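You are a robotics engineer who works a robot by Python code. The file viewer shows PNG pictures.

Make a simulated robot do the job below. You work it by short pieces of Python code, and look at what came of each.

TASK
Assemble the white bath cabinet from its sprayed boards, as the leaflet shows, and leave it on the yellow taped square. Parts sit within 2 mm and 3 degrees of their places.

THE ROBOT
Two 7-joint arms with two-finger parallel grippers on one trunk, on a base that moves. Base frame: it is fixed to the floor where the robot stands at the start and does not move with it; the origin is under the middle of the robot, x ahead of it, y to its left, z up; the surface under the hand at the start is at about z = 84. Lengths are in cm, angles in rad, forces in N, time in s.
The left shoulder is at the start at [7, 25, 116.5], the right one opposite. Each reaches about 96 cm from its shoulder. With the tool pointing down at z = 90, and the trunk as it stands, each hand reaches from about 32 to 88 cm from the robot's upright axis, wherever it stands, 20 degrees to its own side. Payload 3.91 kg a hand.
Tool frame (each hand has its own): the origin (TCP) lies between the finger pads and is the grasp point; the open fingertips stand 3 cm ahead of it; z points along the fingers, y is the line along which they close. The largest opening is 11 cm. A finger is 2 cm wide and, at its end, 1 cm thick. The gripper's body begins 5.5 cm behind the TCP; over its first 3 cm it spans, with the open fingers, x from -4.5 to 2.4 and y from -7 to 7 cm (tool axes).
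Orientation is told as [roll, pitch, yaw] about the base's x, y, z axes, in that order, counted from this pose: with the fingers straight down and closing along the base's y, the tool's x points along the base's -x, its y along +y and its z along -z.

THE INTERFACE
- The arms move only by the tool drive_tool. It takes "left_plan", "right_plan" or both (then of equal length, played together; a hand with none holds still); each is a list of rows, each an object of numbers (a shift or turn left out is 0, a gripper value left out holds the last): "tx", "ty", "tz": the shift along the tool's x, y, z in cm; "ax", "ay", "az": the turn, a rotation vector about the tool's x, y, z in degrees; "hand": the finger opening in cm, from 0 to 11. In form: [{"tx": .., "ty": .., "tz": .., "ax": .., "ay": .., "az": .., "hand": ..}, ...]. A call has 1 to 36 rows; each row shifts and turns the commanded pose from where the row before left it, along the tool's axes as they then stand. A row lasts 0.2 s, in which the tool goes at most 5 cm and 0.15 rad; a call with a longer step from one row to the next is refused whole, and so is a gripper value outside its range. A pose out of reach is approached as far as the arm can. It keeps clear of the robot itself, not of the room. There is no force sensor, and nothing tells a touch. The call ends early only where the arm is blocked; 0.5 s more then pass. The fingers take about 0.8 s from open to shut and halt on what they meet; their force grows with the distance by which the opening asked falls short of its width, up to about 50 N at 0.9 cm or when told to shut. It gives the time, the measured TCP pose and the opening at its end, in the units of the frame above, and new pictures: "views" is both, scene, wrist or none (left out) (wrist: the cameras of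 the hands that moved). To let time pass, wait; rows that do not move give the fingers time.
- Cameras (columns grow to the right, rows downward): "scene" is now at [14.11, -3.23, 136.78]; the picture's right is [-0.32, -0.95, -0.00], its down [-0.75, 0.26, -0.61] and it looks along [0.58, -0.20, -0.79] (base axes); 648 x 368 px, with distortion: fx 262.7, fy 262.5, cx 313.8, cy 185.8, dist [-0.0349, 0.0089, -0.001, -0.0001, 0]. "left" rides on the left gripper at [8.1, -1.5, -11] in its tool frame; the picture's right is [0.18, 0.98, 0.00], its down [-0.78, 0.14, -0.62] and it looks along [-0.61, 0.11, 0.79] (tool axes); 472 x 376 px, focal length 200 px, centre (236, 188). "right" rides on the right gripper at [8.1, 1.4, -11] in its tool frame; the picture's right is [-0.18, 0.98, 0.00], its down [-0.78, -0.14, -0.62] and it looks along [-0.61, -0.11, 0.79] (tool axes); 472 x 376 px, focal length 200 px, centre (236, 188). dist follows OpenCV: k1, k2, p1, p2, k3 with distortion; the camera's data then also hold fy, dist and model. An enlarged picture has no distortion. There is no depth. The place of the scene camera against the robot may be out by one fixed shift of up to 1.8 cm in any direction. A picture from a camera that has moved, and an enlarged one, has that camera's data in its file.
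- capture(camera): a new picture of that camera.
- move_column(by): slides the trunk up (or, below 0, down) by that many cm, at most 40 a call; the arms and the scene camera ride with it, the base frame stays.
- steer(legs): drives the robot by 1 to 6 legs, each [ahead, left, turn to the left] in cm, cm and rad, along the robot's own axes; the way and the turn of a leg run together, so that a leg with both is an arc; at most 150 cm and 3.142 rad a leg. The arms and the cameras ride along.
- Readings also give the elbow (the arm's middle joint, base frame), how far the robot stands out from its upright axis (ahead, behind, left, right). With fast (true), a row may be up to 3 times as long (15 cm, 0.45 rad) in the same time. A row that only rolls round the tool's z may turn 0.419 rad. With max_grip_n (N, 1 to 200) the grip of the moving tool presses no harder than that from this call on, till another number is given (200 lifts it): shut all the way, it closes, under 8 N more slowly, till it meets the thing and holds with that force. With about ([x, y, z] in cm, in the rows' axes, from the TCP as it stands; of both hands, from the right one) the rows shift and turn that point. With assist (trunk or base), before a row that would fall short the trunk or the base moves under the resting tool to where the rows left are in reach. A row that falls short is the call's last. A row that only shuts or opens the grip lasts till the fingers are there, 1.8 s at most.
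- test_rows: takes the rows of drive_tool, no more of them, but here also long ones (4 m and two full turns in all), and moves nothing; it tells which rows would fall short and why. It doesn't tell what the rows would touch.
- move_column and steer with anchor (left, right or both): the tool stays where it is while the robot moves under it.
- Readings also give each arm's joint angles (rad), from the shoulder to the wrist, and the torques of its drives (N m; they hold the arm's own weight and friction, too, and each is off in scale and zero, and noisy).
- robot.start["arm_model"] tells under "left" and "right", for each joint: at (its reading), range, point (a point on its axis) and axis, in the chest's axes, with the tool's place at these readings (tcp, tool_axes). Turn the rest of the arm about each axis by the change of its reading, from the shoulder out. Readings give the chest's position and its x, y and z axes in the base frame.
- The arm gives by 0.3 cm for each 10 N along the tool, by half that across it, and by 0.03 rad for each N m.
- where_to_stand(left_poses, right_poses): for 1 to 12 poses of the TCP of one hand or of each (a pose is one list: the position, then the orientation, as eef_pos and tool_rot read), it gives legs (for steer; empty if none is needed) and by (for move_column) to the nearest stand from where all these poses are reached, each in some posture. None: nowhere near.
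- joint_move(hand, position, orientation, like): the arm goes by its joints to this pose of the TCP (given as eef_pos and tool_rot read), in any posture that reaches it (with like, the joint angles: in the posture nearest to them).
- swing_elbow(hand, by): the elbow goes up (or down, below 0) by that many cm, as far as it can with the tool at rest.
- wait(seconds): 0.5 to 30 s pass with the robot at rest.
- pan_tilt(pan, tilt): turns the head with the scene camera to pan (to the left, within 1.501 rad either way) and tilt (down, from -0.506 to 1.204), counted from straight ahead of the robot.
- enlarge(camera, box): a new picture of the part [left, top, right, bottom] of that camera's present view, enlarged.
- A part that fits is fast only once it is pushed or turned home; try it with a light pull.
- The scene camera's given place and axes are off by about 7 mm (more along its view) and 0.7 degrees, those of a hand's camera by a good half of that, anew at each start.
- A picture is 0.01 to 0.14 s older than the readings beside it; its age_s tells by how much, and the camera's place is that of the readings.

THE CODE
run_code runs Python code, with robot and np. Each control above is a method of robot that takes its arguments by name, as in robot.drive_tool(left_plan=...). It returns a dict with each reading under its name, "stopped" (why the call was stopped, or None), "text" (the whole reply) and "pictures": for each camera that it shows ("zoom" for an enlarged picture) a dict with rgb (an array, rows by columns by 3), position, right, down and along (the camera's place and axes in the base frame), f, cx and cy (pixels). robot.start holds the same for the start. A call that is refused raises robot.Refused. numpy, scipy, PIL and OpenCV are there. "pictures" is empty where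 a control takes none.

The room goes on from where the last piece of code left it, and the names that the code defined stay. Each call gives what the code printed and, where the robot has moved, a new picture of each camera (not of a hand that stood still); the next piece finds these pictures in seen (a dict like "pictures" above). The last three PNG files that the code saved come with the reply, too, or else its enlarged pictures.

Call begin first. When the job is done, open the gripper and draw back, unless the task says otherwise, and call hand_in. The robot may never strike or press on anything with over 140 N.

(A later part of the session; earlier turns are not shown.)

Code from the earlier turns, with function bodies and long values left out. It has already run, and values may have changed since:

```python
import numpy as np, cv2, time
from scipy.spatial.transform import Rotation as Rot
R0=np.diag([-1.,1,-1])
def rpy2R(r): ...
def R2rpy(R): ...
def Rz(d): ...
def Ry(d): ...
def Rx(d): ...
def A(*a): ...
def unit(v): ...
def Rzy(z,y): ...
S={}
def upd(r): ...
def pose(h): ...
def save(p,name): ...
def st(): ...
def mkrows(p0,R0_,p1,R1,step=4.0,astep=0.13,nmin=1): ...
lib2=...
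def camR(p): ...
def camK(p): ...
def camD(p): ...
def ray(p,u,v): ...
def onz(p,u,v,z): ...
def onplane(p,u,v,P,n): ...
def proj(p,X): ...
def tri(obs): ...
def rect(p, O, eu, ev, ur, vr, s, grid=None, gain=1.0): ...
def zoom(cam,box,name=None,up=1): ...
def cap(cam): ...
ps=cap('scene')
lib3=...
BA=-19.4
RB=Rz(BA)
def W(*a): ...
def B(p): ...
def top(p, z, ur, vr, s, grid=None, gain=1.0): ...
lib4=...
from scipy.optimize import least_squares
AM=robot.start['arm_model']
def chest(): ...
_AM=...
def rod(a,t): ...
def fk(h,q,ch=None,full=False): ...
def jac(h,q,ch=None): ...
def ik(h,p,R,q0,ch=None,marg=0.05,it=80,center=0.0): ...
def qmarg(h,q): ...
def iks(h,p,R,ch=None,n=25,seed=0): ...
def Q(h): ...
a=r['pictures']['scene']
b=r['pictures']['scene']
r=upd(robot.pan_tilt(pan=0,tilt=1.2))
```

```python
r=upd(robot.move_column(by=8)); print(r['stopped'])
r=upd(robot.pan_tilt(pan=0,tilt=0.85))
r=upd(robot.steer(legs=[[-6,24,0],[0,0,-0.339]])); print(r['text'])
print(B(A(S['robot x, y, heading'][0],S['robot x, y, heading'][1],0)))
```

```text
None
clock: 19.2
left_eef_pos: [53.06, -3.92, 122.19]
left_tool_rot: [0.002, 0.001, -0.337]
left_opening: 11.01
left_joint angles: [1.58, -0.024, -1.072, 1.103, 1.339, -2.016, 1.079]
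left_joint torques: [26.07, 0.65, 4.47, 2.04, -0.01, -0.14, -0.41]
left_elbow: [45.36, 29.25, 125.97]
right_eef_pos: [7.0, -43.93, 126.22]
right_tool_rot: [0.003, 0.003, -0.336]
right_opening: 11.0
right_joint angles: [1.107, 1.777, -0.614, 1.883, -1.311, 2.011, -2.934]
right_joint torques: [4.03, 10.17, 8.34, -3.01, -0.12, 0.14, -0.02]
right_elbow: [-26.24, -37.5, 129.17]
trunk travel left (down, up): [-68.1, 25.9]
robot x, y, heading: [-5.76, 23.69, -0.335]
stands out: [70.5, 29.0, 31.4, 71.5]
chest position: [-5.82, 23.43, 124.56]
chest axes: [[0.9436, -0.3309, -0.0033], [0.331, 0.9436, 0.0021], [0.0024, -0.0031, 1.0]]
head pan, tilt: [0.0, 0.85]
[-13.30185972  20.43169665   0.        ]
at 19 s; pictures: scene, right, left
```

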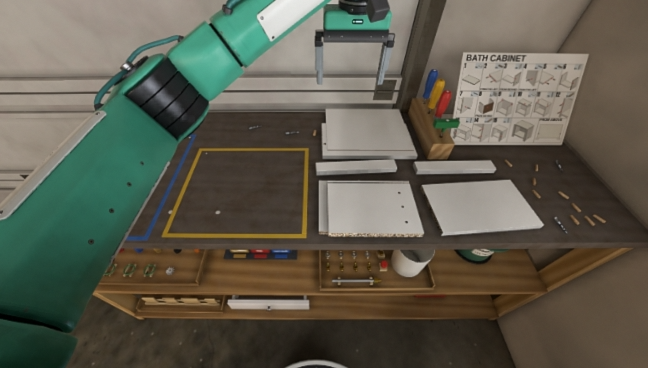

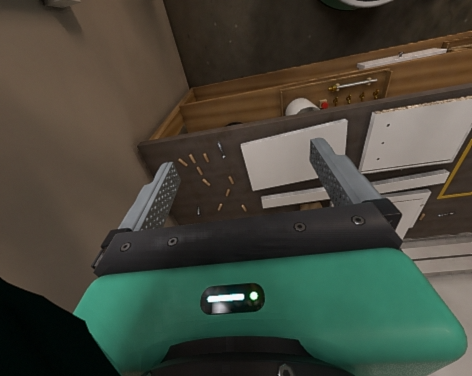

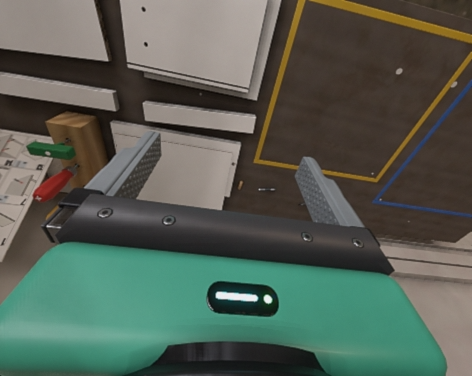

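```python
lib5=r'''
# ---- everything below works in BENCH axes (x ahead into bench, y left, z up) ----
CAL={}   # camera corrections: cam -> (dt in cam axes, rotvec in cam axes)
def pose(h): return B(S[h+'_eef_pos']), RB.T@rpy2R(S[h+'_tool_rot'])
def chest():
    M=np.array(S['chest axes']).T; u,s,vt=np.linalg.svd(M); return B(S['chest position']),RB.T@u@vt
def basepos():
    b=S['robot x, y, heading']; p=B([b[0],b[1],0]); return A(p[0],p[1],np.degrees(b[2])-BA)
def cv(p,cam):
    q=dict(p); R=RB.T@camR(p); t=B(p['position']); q['raw']=(t.copy(),R.copy()); q['cam']=cam
    if cam in CAL:
        dt,dr=CAL[cam]; t=t+R@dt; R=R@Rot.from_rotvec(dr).as_matrix()
    q['position']=t; q['right'],q['down'],q['along']=R.T
    if cam in('left','right'): q['pose']=pose(cam)
    return q
def cap(cam): return cv(robot.capture(camera=cam)['pictures'][cam],cam)
def zoom(cam,box,name=None,up=1):
    r=robot.enlarge(camera=cam,box=[float(b) for b in box]); p=cv(r['pictures']['zoom'],cam)
    if name:
        im=p['rgb']
        if up!=1: im=cv2.resize(im,None,fx=up,fy=up,interpolation=cv2.INTER_CUBIC)
        save(im,name)
    return p
def zat(cam,X,k=6,name=None,up=1,p=None):
    # enlarged picture (k times) centred on the point X
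    p=p or cap(cam); u,v=proj(p,X); H,Wd=p['rgb'].shape[:2]; w,h=Wd/k/2,H/k/2
    u=np.clip(u,w,Wd-w-1); v=np.clip(v,h,H-h-1)
    return zoom(cam,[u-w,v-h,u+w,v+h],name,up)
def top(p,z,xr,yr,s,grid=None,gain=1.0):
    im=rect(p,A(0,0,z),A(0,-1,0),A(-1,0,0),(-yr[1],-yr[0]),(-xr[1],-xr[0]),s,None,gain)
    if grid:
        for y in np.arange(np.ceil(yr[0]/grid)*grid,yr[1],grid):
            c=int(round((yr[1]-y)*s)); cv2.putText(im,'%g'%round(y,2),(c-8,12),0,0.4,(255,255,0),1)
            for x in np.arange(np.ceil(xr[0]/grid)*grid,xr[1],grid):
                cv2.drawMarker(im,(c,int(round((xr[1]-x)*s))),(0,255,255),cv2.MARKER_CROSS,5,1)
        for x in np.arange(np.ceil(xr[0]/grid)*grid,xr[1],grid): cv2.putText(im,'%g'%round(x,2),(2,int(round((xr[1]-x)*s))+4),0,0.4,(255,255,0),1)
    return im
def st():
    for h in('left','right'):
        p,R=pose(h); print(h,p.round(2),'rpy',np.round(np.degrees(R2rpy(R)),1),'open',S[h+'_opening'],'q',np.round(S[h+'_joint angles'],2),'elb',B(S[h+'_elbow']).round(0))
    print('base',basepos().round(1),'chestz',S['chest position'][2],'t',S['clock'])
def TD(yaw=0,pitch=0,roll=0): return Rz(yaw)@Ry(pitch)@Rx(roll)@R0
def perr(h,p,R):
    pm,Rm=pose(h); return (pm-p), np.degrees(Rot.from_matrix(Rm@R.T).as_rotvec())
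class Stop(Exception): pass
def drive(h,rows,**kw):
    for i in range(0,len(rows),36):
        r=upd(robot.drive_tool(**{h+'_plan':rows[i:i+36]},**kw))
        if r['stopped']: print('STOPPED',r['stopped']); raise Stop(r['stopped'])
    return r
def jm(h,p,R,like=None):
    kw=dict(hand=h,position=[float(x) for x in RB@A(p)],orientation=[float(x) for x in R2rpy(RB@R)])
    if like is not None: kw['like']=[float(x) for x in like]
    r=upd(robot.joint_move(**kw))
    if r['stopped']: print('STOPPED',r['stopped']); raise Stop(r['stopped'])
    return r
'''
open('lib.py','a').write(lib5); exec(lib5)
st()
p,R=pose('left'); T=A(44,12,104); 
rows=mkrows(p,R,T,TD()); print(robot.test_rows(left_plan=rows)['text'])
r=drive('left',rows); print(perr('left',T,TD()))
for d in [(0,0,0),(0,0,0),(0.1,0,0),(0.1,0,0),(0,0.1,0),(0,0,0.1),(0,0,0.1),(-.2,-.1,-.2)]:
    t=TD().T@A(d); r=drive('left',[dict(tx=t[0],ty=t[1],tz=t[2])]); print(d,np.round(perr('left',T,TD()),3).tolist(),S['clock'])
print(r['text'])
```

```text
left [ 51.35  13.93 122.19] rpy [0.1 0.1 0.1] open 11.01 q [ 1.58 -0.02 -1.07  1.1   1.34 -2.02  1.08] elb [ 33.  43. 126.]
right [ 21.19 -39.11 126.22] rpy [0.2 0.2 0.1] open 11.0 q [ 1.11  1.78 -0.61  1.88 -1.31  2.01 -2.93] elb [-12. -44. 129.]
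base [-13.3  20.4   0.2] chestz 124.56 t 19.2
every row is in reach
(array([-0.15980641, -0.08127834, -0.18      ]), array([0.11432811, 0.11485453, 0.26309488]))
(0, 0, 0) [[-0.163, -0.072, -0.17], [0.114, 0.115, 0.263]] 21.5
(0, 0, 0) [[-0.16, -0.081, -0.17], [0.114, 0.115, 0.263]] 21.8
(0.1, 0, 0) [[-0.017, -0.095, -0.22], [0.114, 0.115, 0.263]] 22.3
(0.1, 0, 0) [[0.17, -0.114, -0.07], [0.114, 0.115, 0.263]] 23.0
(0, 0.1, 0) [[0.047, 0.055, 0.07], [0.114, 0.115, 0.263]] 23.4
(0, 0, 0.1) [[0.089, 0.144, 0.19], [0.114, 0.115, 0.263]] 23.9
(0, 0, 0.1) [[0.083, 0.132, 0.2], [0.114, 0.115, 0.263]] 24.2
(-0.2, -0.1, -0.2) [[-0.125, 0.122, 0.01], [0.114, 0.058, 0.206]] 24.7
clock: 24.7
left_eef_pos: [45.41, -3.14, 104.01]
left_tool_rot: [0.002, 0.001, -0.335]
left_opening: 11.01
left_joint angles: [1.442, 0.103, -1.443, 1.454, 1.429, -1.669, 1.337]
left_joint torques: [24.67, -1.32, 7.58, 0.11, 0.01, 0.04, -0.23]
left_elbow: [46.76, 34.25, 120.31]
right_eef_pos: [6.98, -43.96, 126.2]
right_tool_rot: [0.003, 0.003, -0.336]
right_opening: 11.0
right_joint angles: [1.107, 1.782, -0.623, 1.885, -1.311, 2.0, -2.936]
right_joint torques: [3.87, 10.2, 8.51, -2.88, -0.02, 0.18, 0.05]
right_elbow: [-26.17, -37.49, 129.61]
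left joints allow a turn about the tool's z of: [4.189, -1.745]
trunk travel left (down, up): [-68.1, 25.9]
robot x, y, heading: [-5.75, 23.69, -0.335]
stands out: [62.2, 29.0, 33.6, 71.4]
chest position: [-5.79, 23.45, 124.85]
chest axes: [[0.9437, -0.3308, -0.003], [0.3308, 0.9437, 0.0022], [0.0021, -0.0031, 1.0]]
head pan, tilt: [0.0, 0.85]
at 25 s; pictures: scene, left
```

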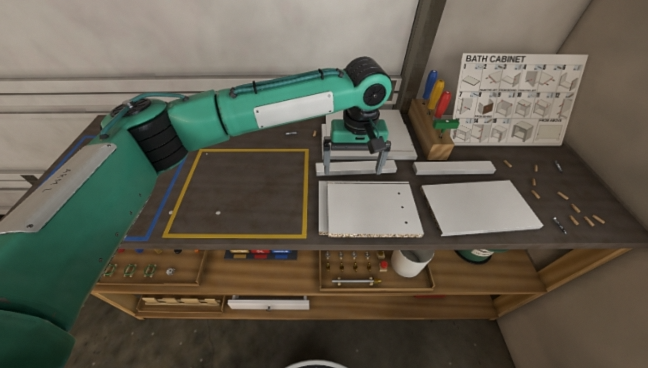

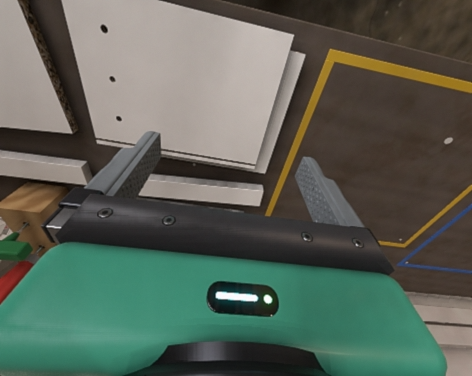

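```python
lib6=r'''
def rel(h,d=(0,0,0),rv=(0,0,0),n=1,hand=None,**kw):
    # shift d (bench axes, cm) and turn rv (bench axes, deg) of the commanded pose, in n rows
    p,R=pose(h); rows=mkrows(p,R,p+A(d),Rot.from_rotvec(np.radians(A(rv))).as_matrix()@R,nmin=n)
    if hand is not None: rows[0]['hand']=float(hand)
    return drive(h,rows,**kw)
def fix(h,p,R,tol=0.04,atol=0.2,n=6,g=0.8,v=False):
    for i in range(n):
        e,a=perr(h,p,R)
        if v: print(e.round(3),a.round(2))
        if np.linalg.norm(e)<tol and np.linalg.norm(a)<atol: break
        if np.linalg.norm(e)>1.5: print('fix: far off',e.round(2)); break
        rel(h,-g*e,-g*a)
    return perr(h,p,R)
def go(h,p=None,R=None,hand=None,step=4.0,astep=0.13,tol=None,test=True,**kw):
    p0,R0_=pose(h); p=p0 if p is None else A(p); R=R0_ if R is None else R
    rows=mkrows(p0,R0_,p,R,step,astep)
    if hand is not None: rows[0]['hand']=float(hand)
    if test:
        t=robot.test_rows(**{h+'_plan':mkrows(p0,R0_,p,R,max(step,4),max(astep,0.13))[:36]})['text']
        if not t.startswith('every row'): print(t); raise Stop('reach')
    drive(h,rows,**kw)
    if tol: return fix(h,p,R,tol,atol=max(0.15,tol*4))
    e=perr(h,p,R)
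    if np.linalg.norm(e[0])>0.6 or np.linalg.norm(e[1])>2: print('go: off',e[0].round(2),e[1].round(1))
    return e
def grip(h,w,f=None):
    kw={} if f is None else dict(max_grip_n=f)
    drive(h,[dict(hand=float(w))],**kw); return S[h+'_opening']
'''
open('lib.py','a').write(lib6); exec(lib6)
print(fix('left',T,TD(),v=True,tol=0.02,n=8))
p=cap('left')
zoom('left',[220,115,300,180],'a.png',2)
zoom('left',[50,15,190,155],'b.png',2)
```

```text
[-0.125  0.122  0.01 ] [0.11 0.06 0.21]
[-0.098  0.015  0.12 ] [0.17 0.11 0.15]
[ 0.002 -0.12   0.02 ] [-0.23 -0.4  -0.31]
[ 0.09  -0.068 -0.05 ] [-0.29  0.34  0.09]
[0.034 0.061 0.08 ] [ 0.34 -0.23  0.21]
[-0.164  0.14  -0.07 ] [-0.06 -0.17 -0.31]
[ 0.032  0.007 -0.01 ] [-0.06  0.34  0.21]
[ 0.009  0.01  -0.01 ] [-0.06  0.23 -0.25]
(array([ 4.10593516e-02,  1.06615634e-02, -1.42108547e-14]), array([0.05714711, 0.11466579, 0.14856073]))
at 28 s; pictures: scene, a.png, b.png
```

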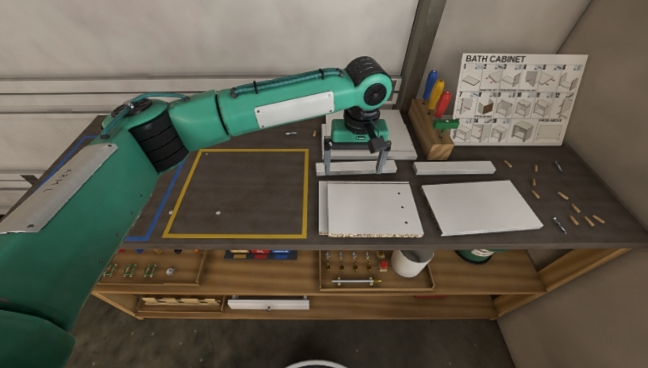

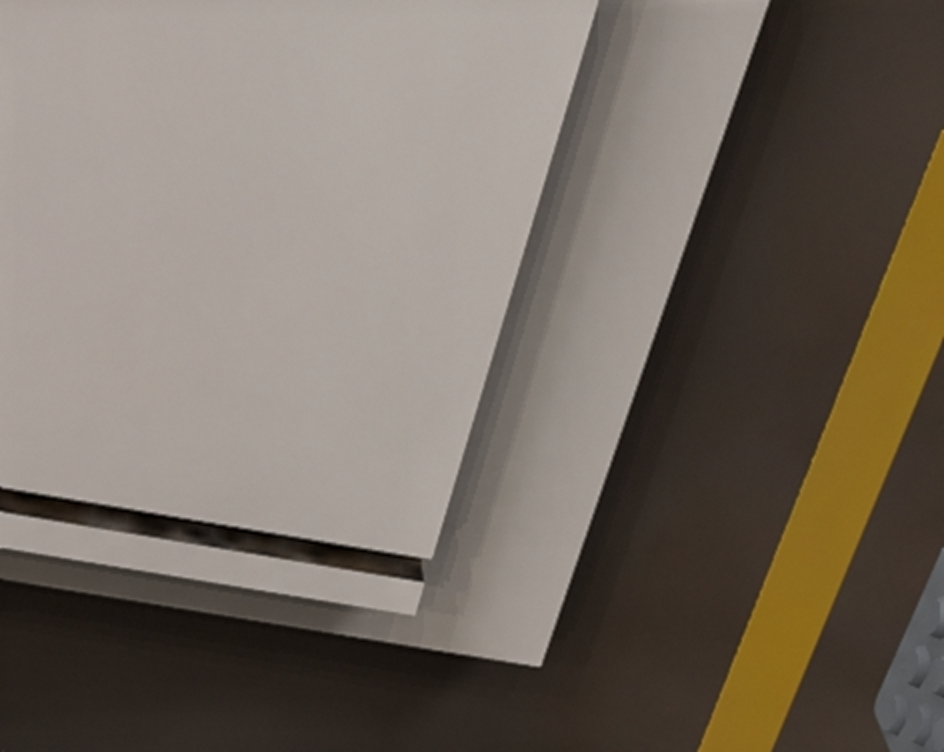

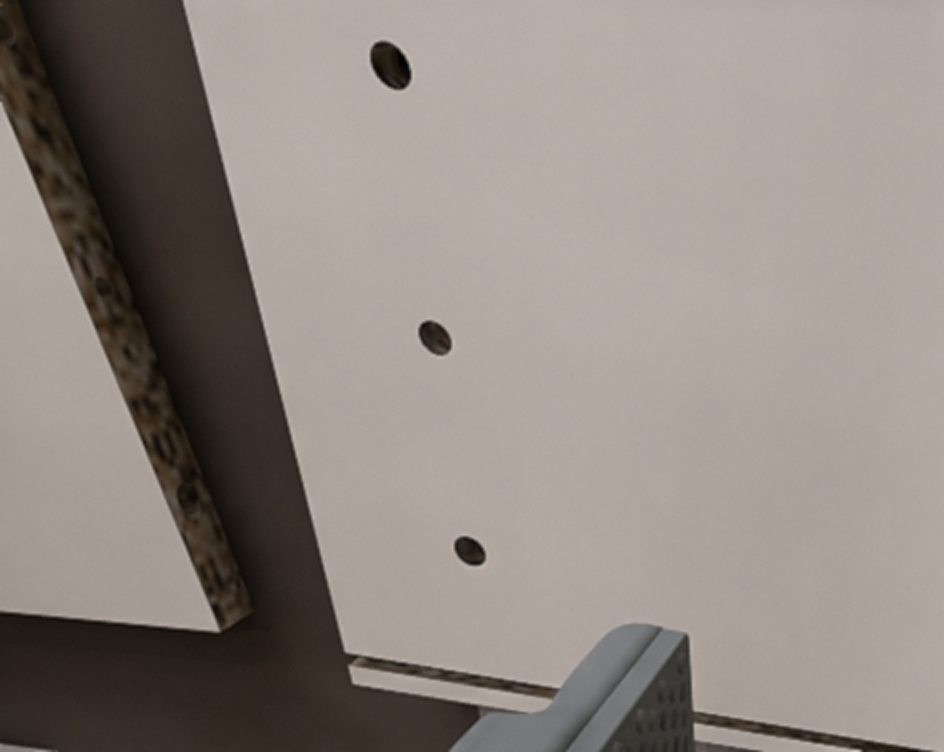

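```python
lib7=r'''
from scipy import ndimage as ndi
def gray(p): return p['rgb'].astype(np.float32).mean(2)
def blob(p,uv,rad,dark=True,search=1.0):
    # centre of the dark (or bright) round spot near uv; rad = expected radius in px
    g=cv2.GaussianBlur(gray(p),(0,0),0.8); H,Wd=g.shape; w=int(rad*(2+search)+4)
    x0,y0=max(0,int(uv[0]-w)),max(0,int(uv[1]-w)); sub=g[y0:int(uv[1]+w),x0:int(uv[0]+w)]
    if sub.size<100: return None
    if not dark: sub=255-sub
    bg=np.percentile(sub,70); lo=np.percentile(sub,1); th=bg-(bg-lo)*0.33
    up=4; s=cv2.resize(sub,None,fx=up,fy=up,interpolation=cv2.INTER_CUBIC)
    cs,_=cv2.findContours((s<th).astype(np.uint8),cv2.RETR_EXTERNAL,cv2.CHAIN_APPROX_NONE); best=None
    for c in cs:
        if len(c)<20: continue
        c=c[:,0].astype(np.float32)
        if c.min()<1 or c[:,0].max()>s.shape[1]-2 or c[:,1].max()>s.shape[0]-2: continue
        (cx,cy),(a,b),an=cv2.fitEllipse(c); a/=up;b/=up
        if not(1.2*rad<max(a,b)<3.2*rad): continue
        if abs(cv2.contourArea(c)/up/up/(np.pi*a*b/4)-1)>0.08: continue
        u=A((cx+.5)/up-.5+x0,(cy+.5)/up-.5+y0); d=np.linalg.norm(u-uv)
        if best is None or d<best[0]: best=(d,u,max(a,b),min(a,b))
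    return None if best is None else best[1:]
CAMT={'left':A(8.1,-1.5,-11),'right':A(8.1,1.4,-11)}
'''
open('lib.py','a').write(lib7); exec(lib7)
p=cap('left'); ps=cap('scene')
H0=[tri([(p,*a),(ps,*b)]) for a,b in [((103.5,29),(403,221)),((112,79),(402,206)),((119,118.5),(400,193))]]
print(H0)
H0=np.array([h[0] for h in H0])
def obs_holes(h,Hs):
    p=cap(h); out=[]
    for i,X in enumerate(Hs):
        uv=proj(p,X)
        if not(10<uv[0]<462 and 10<uv[1]<366): continue
        z=zat(h,X,4,p=p); d=np.linalg.norm(X-z['position'])
        b=blob(z,proj(z,X),0.38*z['f']/((X-z['position'])@z['along']),search=2.5)
        if b is not None: 
            zz={k:v for k,v in z.items() if k!='rgb'}; out.append((i,zz,b[0],b[1]))
    return out
o=obs_holes('left',H0)
for i,z,uv,d in o: print(i,uv,proj(z,H0[i]),d,z['f'],z['cx'],z['cy'])
t,R=o[0][1]['raw']; pp,RR=pose('left'); print(RR.T@(t-pp),RR.T@R)
```

```text
[(array([38.11310998, -2.21018   , 90.14408272]), [0.078, 0.078]), (array([42.63437055, -2.60936565, 90.16273894]), [0.265, 0.265]), (array([47.4571244 , -3.10293113, 89.5554441 ]), [0.439, 0.439])]
0 [237.3667984  108.42259216] [236.07985586 116.08134134] 40.554195404052734 800.3 762.4 752.0
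1 [250.48986053 182.45143509] [235.91355136 188.23531113] 29.873600006103516 800.3 742.4 623.2
2 [252.78883362 181.21965408] [236.02079172 188.12943979] 26.89518165588379 800.3 718.8 463.2
[  8.04615507  -1.52003242 -11.15545562] [[ 1.77690158e-01 -7.74898201e-01 -6.06596230e-01]
 [ 9.84086469e-01  1.39810425e-01  1.09667074e-01]
 [-1.72341438e-04 -6.16429902e-01  7.87409771e-01]]
at 28 s; pictures: 056_zoom.png, 057_zoom.png, 058_zoom.png
```

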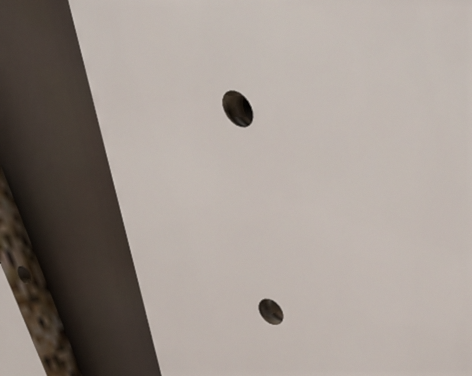

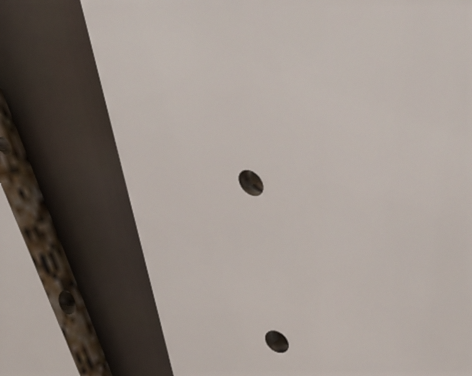

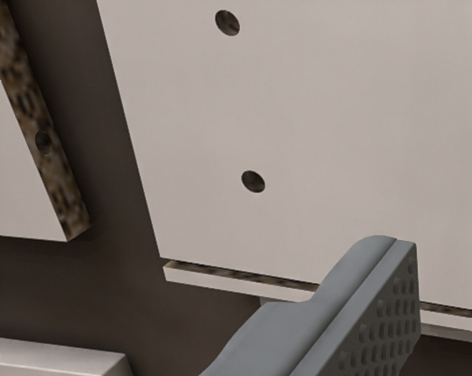

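```python
open('lib.py','a').write('''
def nopic(): save(np.zeros((8,8,3),np.uint8),'n.png')
'''); 
def nopic(): save(np.zeros((8,8,3),np.uint8),'n.png')
H0=np.array([onz(z,*uv,87.2) for i,z,uv,d in o]); print(H0)
OBS={'left':[o],'right':[]}
Hc=H0[1]
def calposes(h,lst):
    for (yaw,pitch,roll,off) in lst:
        R=TD(yaw,pitch,roll); p=Hc-R@A(off)   # off: place of the middle hole in the tool frame
        if p[2]<95: print('low',p); continue
        try: go(h,p,R)
        except Stop as e: print('skip',yaw,pitch,roll); continue
        o=obs_holes(h,H0); OBS[h].append(o)
        print(yaw,pitch,roll,p.round(0),[(i,np.round(uv-proj(z,H0[i])).tolist()) for i,z,uv,d in o], round(qmarg(h,Q(h)),2))
calposes('left',[(0,0,0,(2,0,10)),(0,0,0,(4,8,12)),(0,0,0,(4,-8,12)),(-40,0,0,(2,0,10)),(-80,0,0,(2,0,10)),(-80,0,0,(3,2,22)),(-40,-25,0,(0,0,12)),(0,-30,0,(0,0,12)),(0,-20,-25,(2,0,13)),(40,-10,-20,(2,0,12)),(70,0,0,(2,0,10)),(40,0,0,(3,0,20)),(0,0,0,(2,0,20))])
nopic(); st()
```

```text
[[38.18046745 -3.63066897 87.2       ]
 [43.16850955 -3.68150452 87.2       ]
 [48.152028   -3.73327365 87.2       ]]
0 0 0 [45. -4. 97.] [(0, [7.0, -5.0]), (1, [6.0, -5.0]), (2, [5.0, -5.0])] 0.06
left hand would fall short: row 1, 2, 3 (row 1: joint 2 at its end (1 is at the shoulder); short by 1.1 cm and 0.0 rad; no clear posture reaches the last pose from here; it does with the base 0.0 cm ahead and -10.0 to the left; it does with the tool turned by [-0.471, -0.227, 0.0] rad about the base axes; with assist the robot looks for a place from which the rows are in reach)
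skip 0 0 0
0 0 0 [47.  4. 99.] [(1, [4.0, 2.0]), (2, [3.0, 2.0])] 0.28
-40 0 0 [45. -5. 97.] [(0, [8.0, -21.0]), (1, [7.0, -17.0]), (2, [6.0, -14.0])] 0.03
-80 0 0 [44. -6. 97.] [(0, [3.0, -33.0]), (1, [7.0, -29.0]), (2, [10.0, -26.0])] 0.03
-80 0 0 [ 42.  -7. 109.] [(0, [1.0, -26.0]), (1, [3.0, -24.0]), (2, [5.0, -22.0])] 0.01
-40 -25 0 [39. -0. 98.] [(0, [5.0, -16.0]), (1, [4.0, -12.0]), (2, [4.0, -10.0])] 0.36
0 -30 0 [37. -4. 98.] [(0, [5.0, -6.0]), (1, [3.0, -6.0]), (2, [2.0, -5.0])] 0.14
0 -20 -25 [41.  2. 99.] [(0, [5.0, -2.0]), (1, [4.0, -2.0]), (2, [3.0, -2.0])] 0.48
40 -10 -20 [41. -1. 99.] [(0, [-8.0, 3.0]), (1, [-6.0, 1.0]), (2, [-4.0, 0.0])] 0.29
70 0 0 [44. -2. 97.] [(0, [-22.0, -2.0]), (1, [-21.0, -2.0]), (2, [-21.0, -2.0])] 0.09
40 0 0 [ 45.  -2. 107.] [(0, [-10.0, 3.0]), (1, [-9.0, 2.0]), (2, [-8.0, 2.0])] 0.11
0 0 0 [ 45.  -4. 107.] [(0, [1.0, 0.0]), (1, [0.0, 0.0]), (2, [0.0, 0.0])] 0.06
left [ 45.11  -3.72 107.22] rpy [ 0.2 -0.2 -0.4] open 11.01 q [ 1.49 -0.34 -1.36  0.91  1.35 -1.71  1.22] elb [ 30.  31. 122.]
right [ 21.25 -39.27 126.23] rpy [0.2 0.2 0.1] open 11.0 q [ 1.09  1.78 -0.6   1.88 -1.31  2.01 -2.93] elb [-12. -44. 129.]
base [-13.3  20.4   0.2] chestz 124.32 t 46.4
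at 46 s; pictures: scene, left, n.png
```

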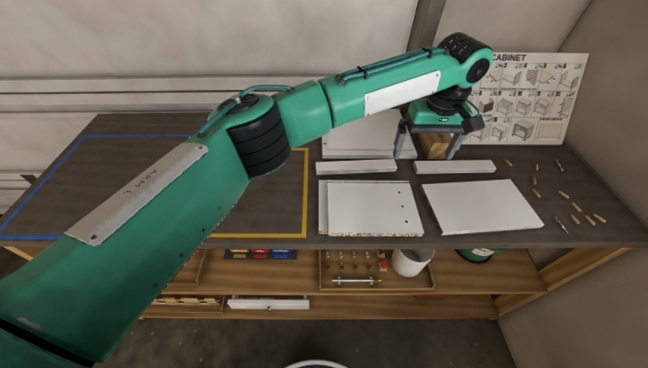

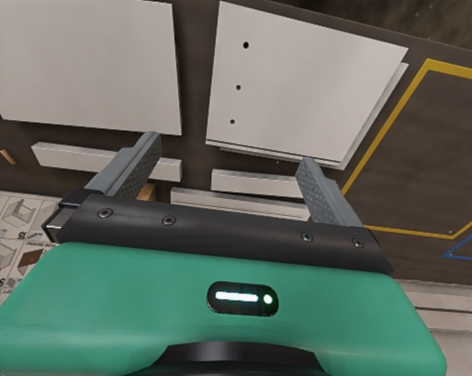

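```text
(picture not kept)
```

```python
def calfit(cams,src='raw',v=True,H=None):
    def camera(z,c):
        if src=='raw': t,R=z['raw']
        else:
            pp,RR=z['pose']; t=pp+RR@NOM[z['cam']][0]; R=RR@NOM[z['cam']][1]
        return t+R@c[:3],R@Rot.from_rotvec(c[3:6]).as_matrix()
    def res(x):
        out=[]
        for k,h in enumerate(cams):
            c=x[9+6*k:15+6*k]
            for o in OBS[h]:
                for i,z,uv,d in o:
                    t,R=camera(z,c); Xc=R.T@(x[3*i:3*i+3]-t)
                    out+=list((Xc[:2]-(uv-A(z['cx'],z['cy']))/z['f']*Xc[2]))
        return np.array(out)
    s=least_squares(res,np.r_[H0.ravel(),np.zeros(6*len(cams))])
    if v: print(src,'rms cm',s.fun.std().round(4),'max',np.abs(s.fun).max().round(3),'\n',s.x[:9].reshape(3,3).round(3),'\n',s.x[9:].reshape(-1,6).round(4))
    return s
def nomof(h):
    ts=[];Rs=[]
    for o in OBS[h]:
        z=o[0][1]; t,R=z['raw']; pp,RR=z['pose']; ts.append(RR.T@(t-pp)); Rs.append(RR.T@R)
    Rm=Rot.from_matrix(Rs); print(np.mean(ts,0),np.std(ts,0),(Rm*Rm.mean().inv()).as_rotvec().std(0))
    return np.mean(ts,0),Rm.mean().as_matrix()
NOM={'left':nomof('left')}
s=calfit(['left']); print(s.fun.reshape(-1,2).round(3).tolist()); s2=calfit(['left'],'pose')
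go('left',A(40,45,108),TD())
st(); nopic()
```

```text
[  8.11818258  -1.42613256 -11.08956804] [0.06255326 0.06623132 0.08265041] [0.00127257 0.00136551 0.00079221]
raw rms cm 0.0459 max 0.106 
 [[38.481 -3.188 87.212]
 [43.478 -3.269 87.167]
 [48.471 -3.35  87.146]] 
 [[0.1702 0.3746 0.2525 0.0008 0.0021 0.0072]]
[[0.009, 0.012], [0.02, 0.026], [0.02, 0.033], [-0.065, 0.021], [-0.065, 0.045], [-0.064, 0.054], [-0.04, -0.093], [-0.038, -0.085], [0.042, -0.01], [0.066, 0.018], [0.078, 0.031], [-0.014, 0.01], [-0.011, -0.009], [-0.028, -0.028], [-0.005, 0.066], [-0.003, 0.064], [-0.013, 0.062], [0.09, -0.015], [0.104, -0.042], [0.106, -0.062], [-0.005, -0.01], [-0.01, -0.02], [-0.02, -0.024], [-0.024, -0.044], [-0.019, -0.022], [-0.027, -0.014], [-0.043, 0.005], [-0.069, 0.019], [-0.091, 0.025], [0.04, 0.065], [0.037, 0.058], [0.046, 0.057], [-0.008, 0.019], [-0.011, 0.013], [-0.01, 0.004], [0.01, -0.08], [0.008, -0.074], [0.009, -0.076]]
pose rms cm 0.0548 max 0.117 
 [[38.492 -3.242 87.239]
 [43.485 -3.29  87.257]
 [48.492 -3.331 87.26 ]] 
 [[ 0.2005  0.3803  0.0639 -0.0027  0.004  -0.0013]]
left [ 39.73  45.05 107.7 ] rpy [-0.1 -0.3  0.2] open 11.01 q [ 1.36  0.9  -1.26  1.97  1.5  -1.75  1.04] elb [ 19.  76. 120.]
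right [ 21.31 -39.14 126.11] rpy [0.2 0.2 0.1] open 11.0 q [ 1.14  1.77 -0.66  1.88 -1.32  2.01 -2.94] elb [-12. -44. 129.]
base [-13.3  20.4   0.2] chestz 124.93 t 49.6
at 50 s; pictures: scene, left, n.png
```

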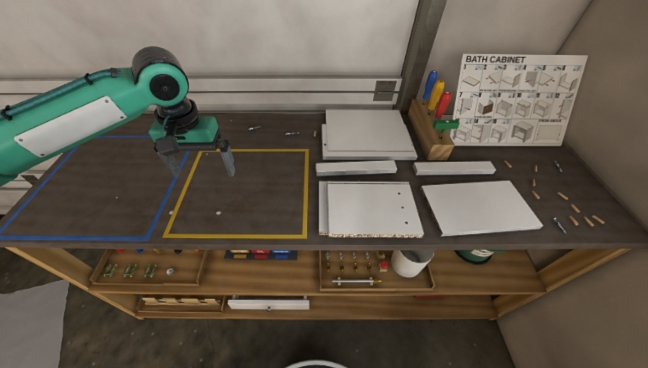

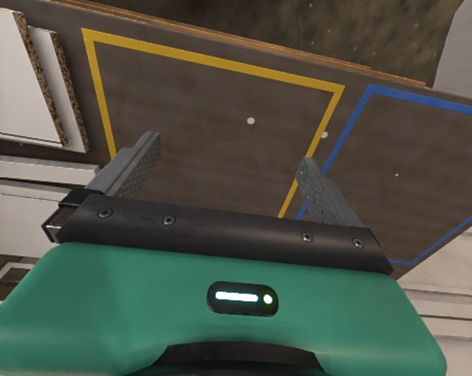

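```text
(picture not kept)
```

```python
H0=s.x[:9].reshape(3,3); Hc=H0[1]
go('right',A(36,-15,110),TD())
calposes('right',[(0,0,0,(2,0,20)),(0,0,0,(2,0,10)),(0,0,0,(4,8,12)),(0,0,0,(4,-8,12)),(40,0,0,(2,0,10)),(80,0,0,(2,0,10)),(120,0,0,(2,0,10)),(80,0,0,(3,2,22)),(40,-25,0,(0,0,12)),(0,-30,0,(0,0,12)),(0,-20,25,(2,0,13)),(-20,-10,20,(2,0,12)),(-30,0,0,(2,0,10)),(40,15,0,(5,0,14)),(0,0,0,(2,0,20))])
NOM['right']=nomof('right')
s=calfit(['left','right']); s2=calfit(['left','right'],'pose')
nopic(); st()
```

```text
0 0 0 [ 45.  -3. 107.] [(0, [16.0, 8.0]), (1, [15.0, 3.0]), (2, [15.0, 1.0])] 0.21
0 0 0 [45. -3. 97.] [(0, [16.0, 16.0]), (1, [14.0, 6.0]), (2, [14.0, 1.0])] 0.37
0 0 0 [ 47. -11.  99.] [(1, [9.0, 7.0]), (2, [9.0, 2.0])] 0.36
0 0 0 [47.  5. 99.] [(0, [35.0, 22.0]), (1, [29.0, 10.0]), (2, [25.0, 3.0])] 0.32
40 0 0 [45. -2. 97.] [(0, [16.0, 9.0]), (1, [18.0, 4.0]), (2, [20.0, 1.0])] 0.13
right hand would fall short: row 2, 3, 4, 5, 6 (row 2: joint 7 at its end (1 is at the shoulder); short by 0.1 cm and 0.052 rad; another posture of the arm reaches the last pose; with assist the robot looks for a place from which the rows are in reach)
skip 80 0 0
right hand would fall short: row 2, 3, 4, 5, 6, 7, 8, 9, 10, 11 (row 2: joint 7 at its end (1 is at the shoulder); short by 0.2 cm and 0.105 rad; another posture of the arm reaches the last pose; with assist the robot looks for a place from which the rows are in reach)
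skip 120 0 0
right hand would fall short: row 2, 3, 4, 5, 6 (row 2: joint 7 at its end (1 is at the shoulder); short by 1.4 cm and 0.087 rad; another posture of the arm reaches the last pose; with assist the robot looks for a place from which the rows are in reach)
skip 80 0 0
40 -25 0 [40. -7. 98.] [(0, [8.0, 9.0]), (1, [11.0, 5.0]), (2, [13.0, 3.0])] 0.12
0 -30 0 [37. -3. 98.] [(0, [17.0, 5.0]), (1, [15.0, 1.0]), (2, [14.0, -2.0])] 0.23
0 -20 25 [41. -9. 99.] [(0, [12.0, 16.0]), (1, [12.0, 8.0]), (2, [12.0, 3.0])] 0.49
-20 -10 20 [42. -7. 99.] [(0, [21.0, 10.0]), (1, [17.0, 3.0]), (2, [15.0, -1.0])] 0.49
-30 0 0 [45. -4. 97.] [(0, [24.0, 13.0]), (1, [18.0, 6.0]), (2, [16.0, 1.0])] 0.36
40 15 0 [50.  2. 99.] [(0, [10.0, 18.0]), (1, [14.0, 12.0]), (2, [16.0, 8.0])] 0.08
0 0 0 [ 45.  -3. 107.] [(0, [16.0, 13.0]), (1, [15.0, 8.0]), (2, [14.0, 4.0])] 0.31
[  8.01486112   1.4671451  -10.87346566] [0.08786719 0.06905681 0.08241006] [0.00098768 0.00091656 0.00130873]
raw rms cm 0.0505 max 0.116 
 [[38.493 -3.181 87.159]
 [43.499 -3.261 87.126]
 [48.507 -3.342 87.101]] 
 [[ 1.717e-01  3.452e-01  2.570e-01 -1.000e-04  2.700e-03  6.700e-03]
 [-8.510e-02  9.850e-02 -6.332e-01 -5.000e-04 -1.560e-02  2.100e-03]]
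pose rms cm 0.0547 max 0.126 
 [[38.517 -3.235 87.217]
 [43.498 -3.282 87.239]
 [48.487 -3.322 87.252]] 
 [[ 0.2178  0.3717  0.1151 -0.0023  0.0036 -0.0016]
 [-0.2175 -0.0813 -0.6292 -0.0083 -0.0079 -0.0035]]
left [ 39.79  45.22 107.67] rpy [-0.1 -0.3  0.3] open 11.01 q [ 1.37  0.9  -1.26  1.97  1.51 -1.75  1.05] elb [ 19.  76. 120.]
right [ 45.45  -3.14 107.32] rpy [ 0.2  0.3 -0.1] open 11.0 q [ 1.46  0.81 -1.38  1.78 -1.62  1.69 -2.18] elb [ 22. -32. 122.]
base [-13.3  20.4   0.2] chestz 124.8 t 72.9
at 73 s; pictures: scene, right, n.png
```

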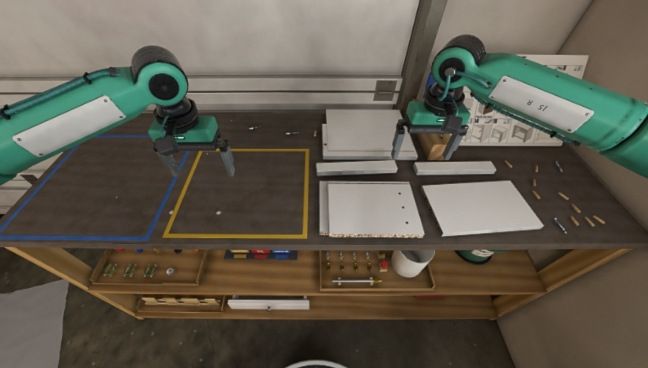

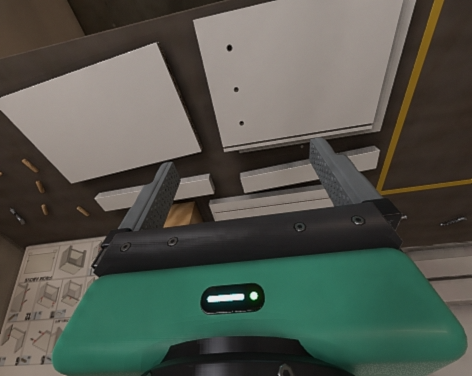

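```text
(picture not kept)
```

```python
c1=s.x[9:].reshape(2,6); c2=s2.x[9:].reshape(2,6)
print(np.corrcoef(s.fun,s2.fun)[0,1], ((s.fun+s2.fun)/2).std())
HE={}
for k,h in enumerate(('left','right')):
    CAL[h]=(c1[k,:3],c1[k,3:])
    t,R=NOM[h]; HE[h]=(t+R@c2[k,:3],R@Rot.from_rotvec(c2[k,3:]).as_matrix()); print(h,HE[h])
lib8='CAL.update(%r)\nHE=%r\n'%({h:(CAL[h][0].tolist(),CAL[h][1].tolist()) for h in HE},{h:(HE[h][0].tolist(),HE[h][1].tolist()) for h in HE})+r'''
HE={h:(A(HE[h][0]),A(HE[h][1])) for h in HE}
def cv(p,cam):
    q=dict(p); R=RB.T@camR(p); t=B(p['position']); q['raw']=(t.copy(),R.copy()); q['cam']=cam
    if cam in CAL:
        dt,dr=CAL[cam]; t=t+R@A(dt); R=R@Rot.from_rotvec(dr).as_matrix()
    if cam in HE:
        pp,RR=pose(cam); q['pose']=(pp,RR); t=(t+pp+RR@HE[cam][0])/2
        R=Rot.from_matrix([R,RR@HE[cam][1]]).mean().as_matrix()
        Rt=R@HE[cam][1].T; q['tool']=(t-Rt@HE[cam][0],Rt)
    q['position']=t; q['right'],q['down'],q['along']=R.T
    return q
def intool(p):
    # the same picture with the camera placed in the tool frame
    q=dict(p); t,R=HE[p['cam']]; q['position']=t; q['right'],q['down'],q['along']=R.T; return q
def mosaic(h,z,xr,yr,s,k=3,grid=None,gain=1.0,name=None):
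    # sharp top view made from enlarged tiles
    p=cap(h); im=top(p,z,xr,yr,s,None,gain); H,Wd=p['rgb'].shape[:2]
    c=proj(p,[[x,y,z] for x in np.linspace(*xr,6) for y in np.linspace(*yr,6)]); u0,v0=np.maximum(np.nanmin(c,0),0); u1,v1=np.minimum(np.nanmax(c,0),[Wd,H])
    w,hh=Wd/k,H/k
    for u in np.arange(u0,u1,w*0.9):
        for v in np.arange(v0,v1,hh*0.9):
            u_=min(u,Wd-w);v_=min(v,H-hh); q=zoom(h,[u_,v_,u_+w,v_+hh]); t=top(q,z,xr,yr,s,None,gain)
            m=dict(q); m['rgb']=np.full_like(q['rgb'],255); m=ndi.binary_erosion(top(m,z,xr,yr,s)[...,0]>250,iterations=2,border_value=1); im[m]=t[m]
    raw=im.copy()
    if grid:
        for y in np.arange(np.ceil(yr[0]/grid)*grid,yr[1],grid):
            c=int(round((yr[1]-y)*s)); cv2.putText(im,'%g'%round(y,2),(c-8,12),0,0.4,(255,255,0),1)
            for x in np.arange(np.ceil(xr[0]/grid)*grid,xr[1],grid): cv2.drawMarker(im,(c,int(round((xr[1]-x)*s))),(0,200,255),cv2.MARKER_CROSS,5,1)
        for x in np.arange(np.ceil(xr[0]/grid)*grid,xr[1],grid): cv2.putText(im,'%g'%round(x,2),(2,int(round((xr[1]-x)*s))+4),0,0.4,(255,255,0),1)
    if name: save(im,name)
    return raw
'''
open('lib.py','a').write(lib8); exec(lib8)
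go('right',A(50,8,110),TD())
im=mosaic('right',87.2,(32,58),(-10,22),30,grid=2,name='a.png')
```

```text
0.22069998862175336 0.041119151757850754
left (array([  7.79895255,  -1.14705277, -11.2275848 ]), array([[ 0.18141439, -0.77389162, -0.60677885],
       [ 0.9834052 ,  0.14167202,  0.11332805],
       [-0.00174004, -0.61726882,  0.78675039]]))
right (array([  8.49739025,   1.33351683, -11.31965722]), array([[-0.17988333, -0.77156206, -0.61019175],
       [ 0.98364912, -0.13557526, -0.11854857],
       [ 0.00874068, -0.62153949,  0.78333407]]))
at 74 s; pictures: scene, right, a.png
```

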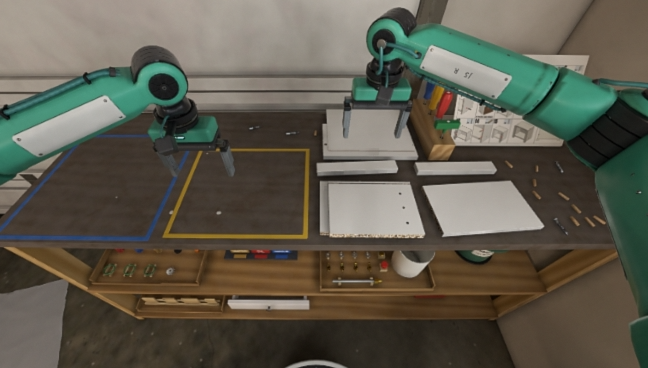

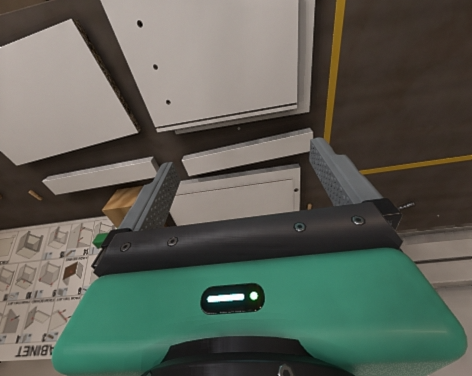

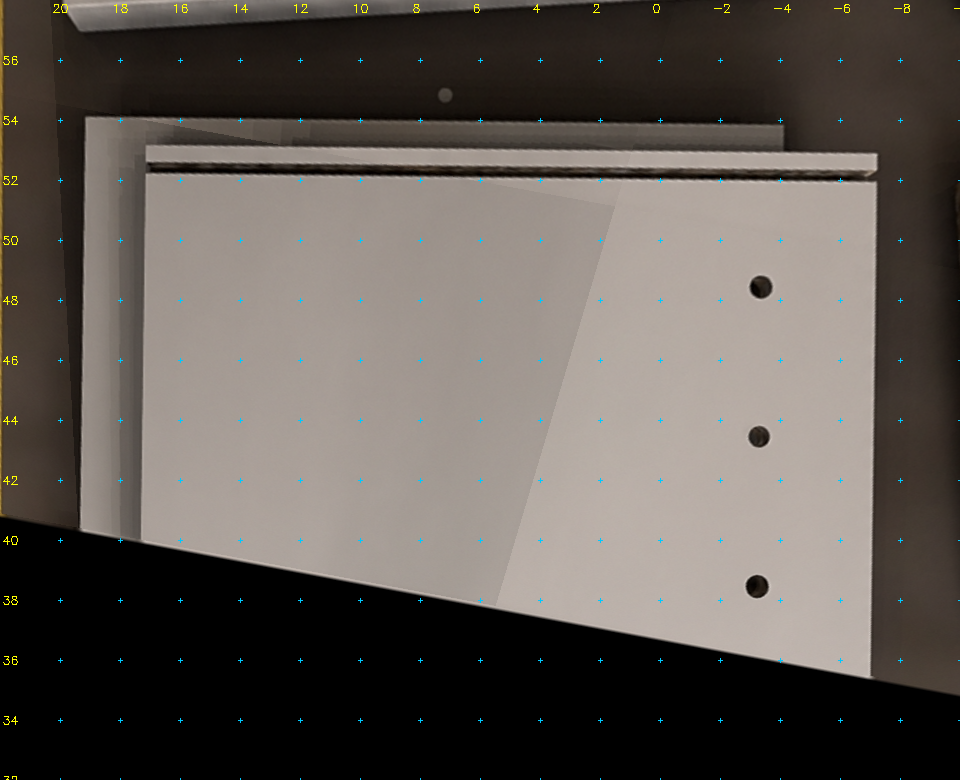

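```python
go('right',A(44,-27,110),TD(-10))
im=mosaic('right',85.6,(32,68),(-46,-8),24,grid=2,name='a.png',k=2.5)
zat('right',A(36,8,86),4,'b.png',2)
```

```text
at 77 s; pictures: scene, right, a.png, b.png
```

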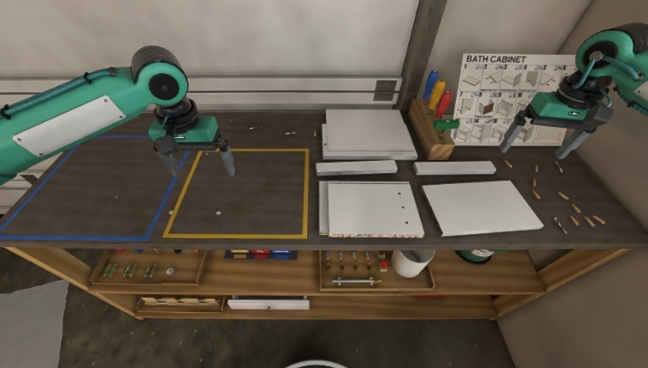

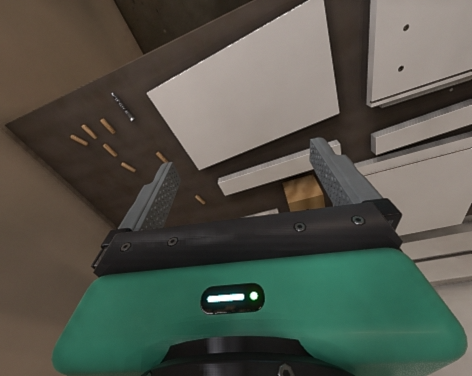

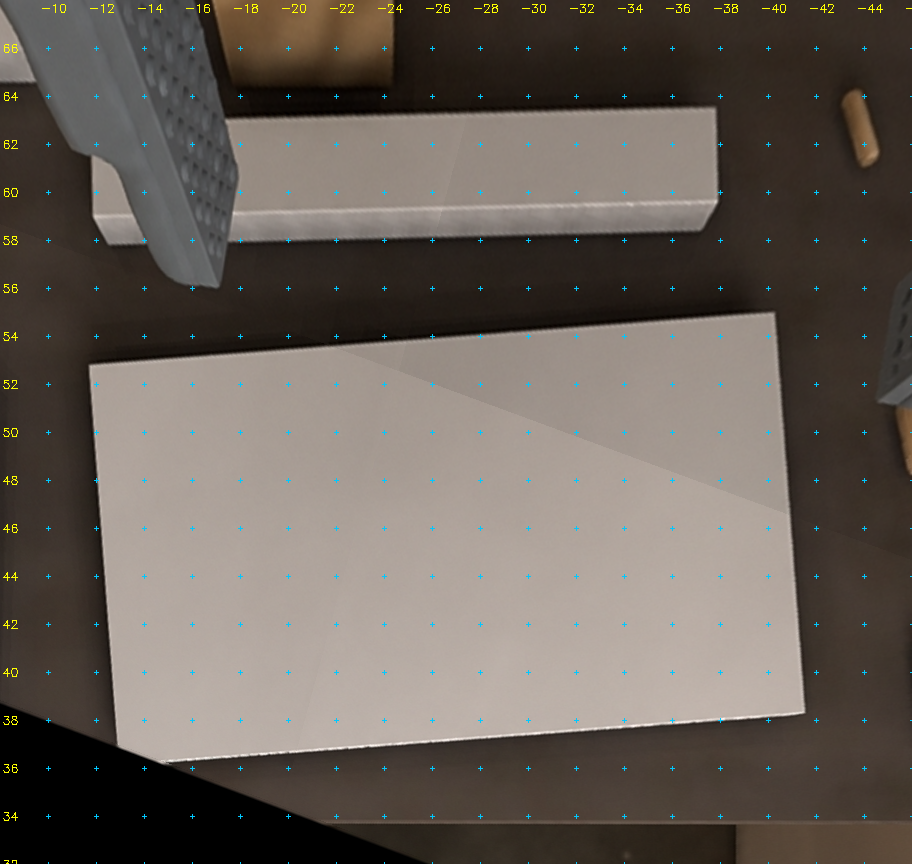

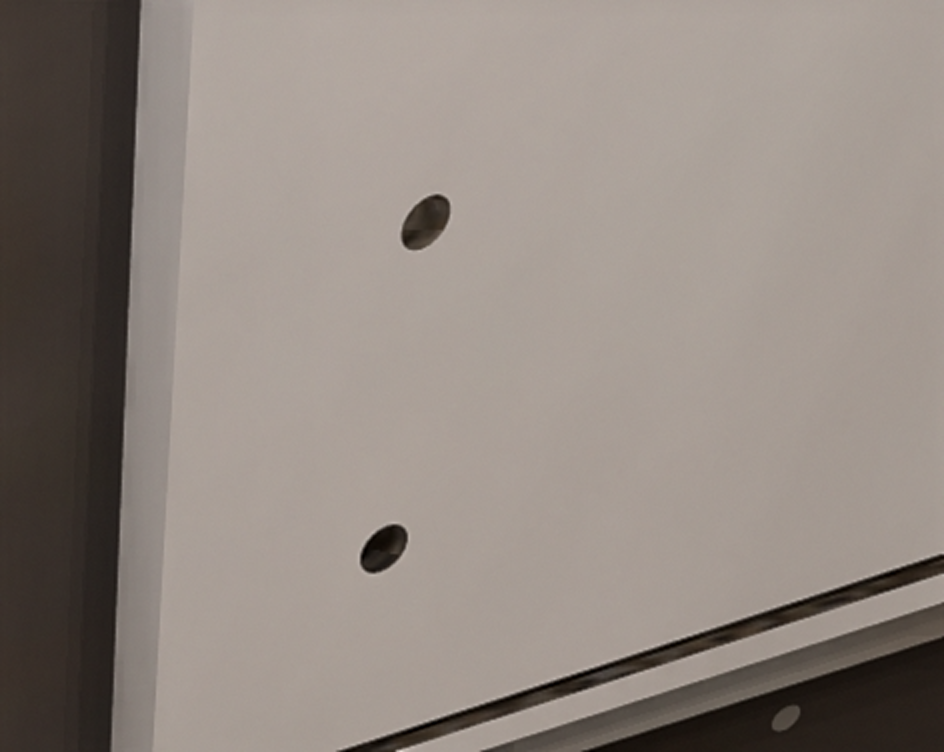

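```python
lib9=r'''
def TQ(h): return A(S[h+'_joint torques'])
def wrench(h,t0):
    J=jac(h,Q(h))[0].copy(); J[:3]/=100; w=A(1,1,1,1,2,2,2)
    # force only (N, bench axes) that the hand exerts, from the change of the torques
    F=np.linalg.lstsq((J[:3].T)*w[:,None],(TQ(h)-t0)*w,rcond=None)[0]; return F
def probe(h,d,step,n,lag=0.25,v=True,fmax=None,**kw):
    # go along d in small steps until the hand lags behind by lag
    d=unit(d); p0=pose(h)[0]; t0=TQ(h); log=[]
    for i in range(1,n+1):
        rel(h,d*step,**kw); m=pose(h)[0]-p0; F=wrench(h,t0); l=i*step-m@d; log.append((i*step,m@d,F@d))
        if v: print('cmd %.2f got %.2f lag %.2f'%(i*step,m@d,l),'p',pose(h)[0].round(2),'F',F.round(1))
        if l>lag or (fmax and F@d>fmax): break
    return log
'''
open('lib.py','a').write(lib9); exec(lib9)
go('right',A(56.4,-26.3,95),TD(2))
go('right',A(56.4,-26.3,88.0),TD(2),step=2,tol=0.1)
st()
probe('right',(0,0,-1),0.15,12,lag=0.45)
zat('right',A(56,-26,84),2,'a.png',2)
```

```text
left [ 39.8   45.18 107.78] rpy [-0.1 -0.3  0.3] open 11.01 q [ 1.37  0.9  -1.26  1.97  1.51 -1.75  1.05] elb [ 19.  76. 120.]
right [ 56.46 -26.35  88.04] rpy [0.2 0.1 2.3] open 11.0 q [ 1.21  0.82 -1.4   1.05 -1.74  1.37 -2.96] elb [ 20. -32. 115.]
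base [-13.3  20.4   0.2] chestz 124.83 t 81.5
cmd 0.15 got 0.26 lag -0.11 p [ 56.54 -26.35  87.78] F [ 0.8  0.1 -1. ]
cmd 0.30 got 0.34 lag -0.04 p [ 56.42 -26.33  87.7 ] F [ 1.2 -0.1 -1.3]
cmd 0.45 got 0.39 lag 0.06 p [ 56.48 -26.37  87.65] F [ 1.1 -0.3 -1.3]
cmd 0.60 got 0.54 lag 0.06 p [ 56.49 -26.26  87.5 ] F [ 0.1 -0.4 -0.6]
cmd 0.75 got 0.62 lag 0.13 p [ 56.57 -26.28  87.42] F [ 0.7 -0.1 -1.3]
cmd 0.90 got 0.87 lag 0.03 p [ 56.56 -26.36  87.17] F [ 0.8 -0.2 -1.5]
cmd 1.05 got 1.04 lag 0.01 p [ 56.4  -26.34  87.  ] F [-0.1 -0.  -0.3]
cmd 1.20 got 1.05 lag 0.15 p [ 56.4  -26.34  86.99] F [ 1.8  1.  -4.6]
cmd 1.35 got 1.07 lag 0.28 p [ 56.4  -26.33  86.97] F [ 0.5  2.3 -7.1]
cmd 1.50 got 1.07 lag 0.43 p [ 56.4  -26.33  86.97] F [  3.8   1.9 -11.2]
cmd 1.65 got 1.07 lag 0.58 p [ 56.4  -26.33  86.97] F [ -0.6   3.1 -13.2]
at 87 s; pictures: scene, right, a.png
```

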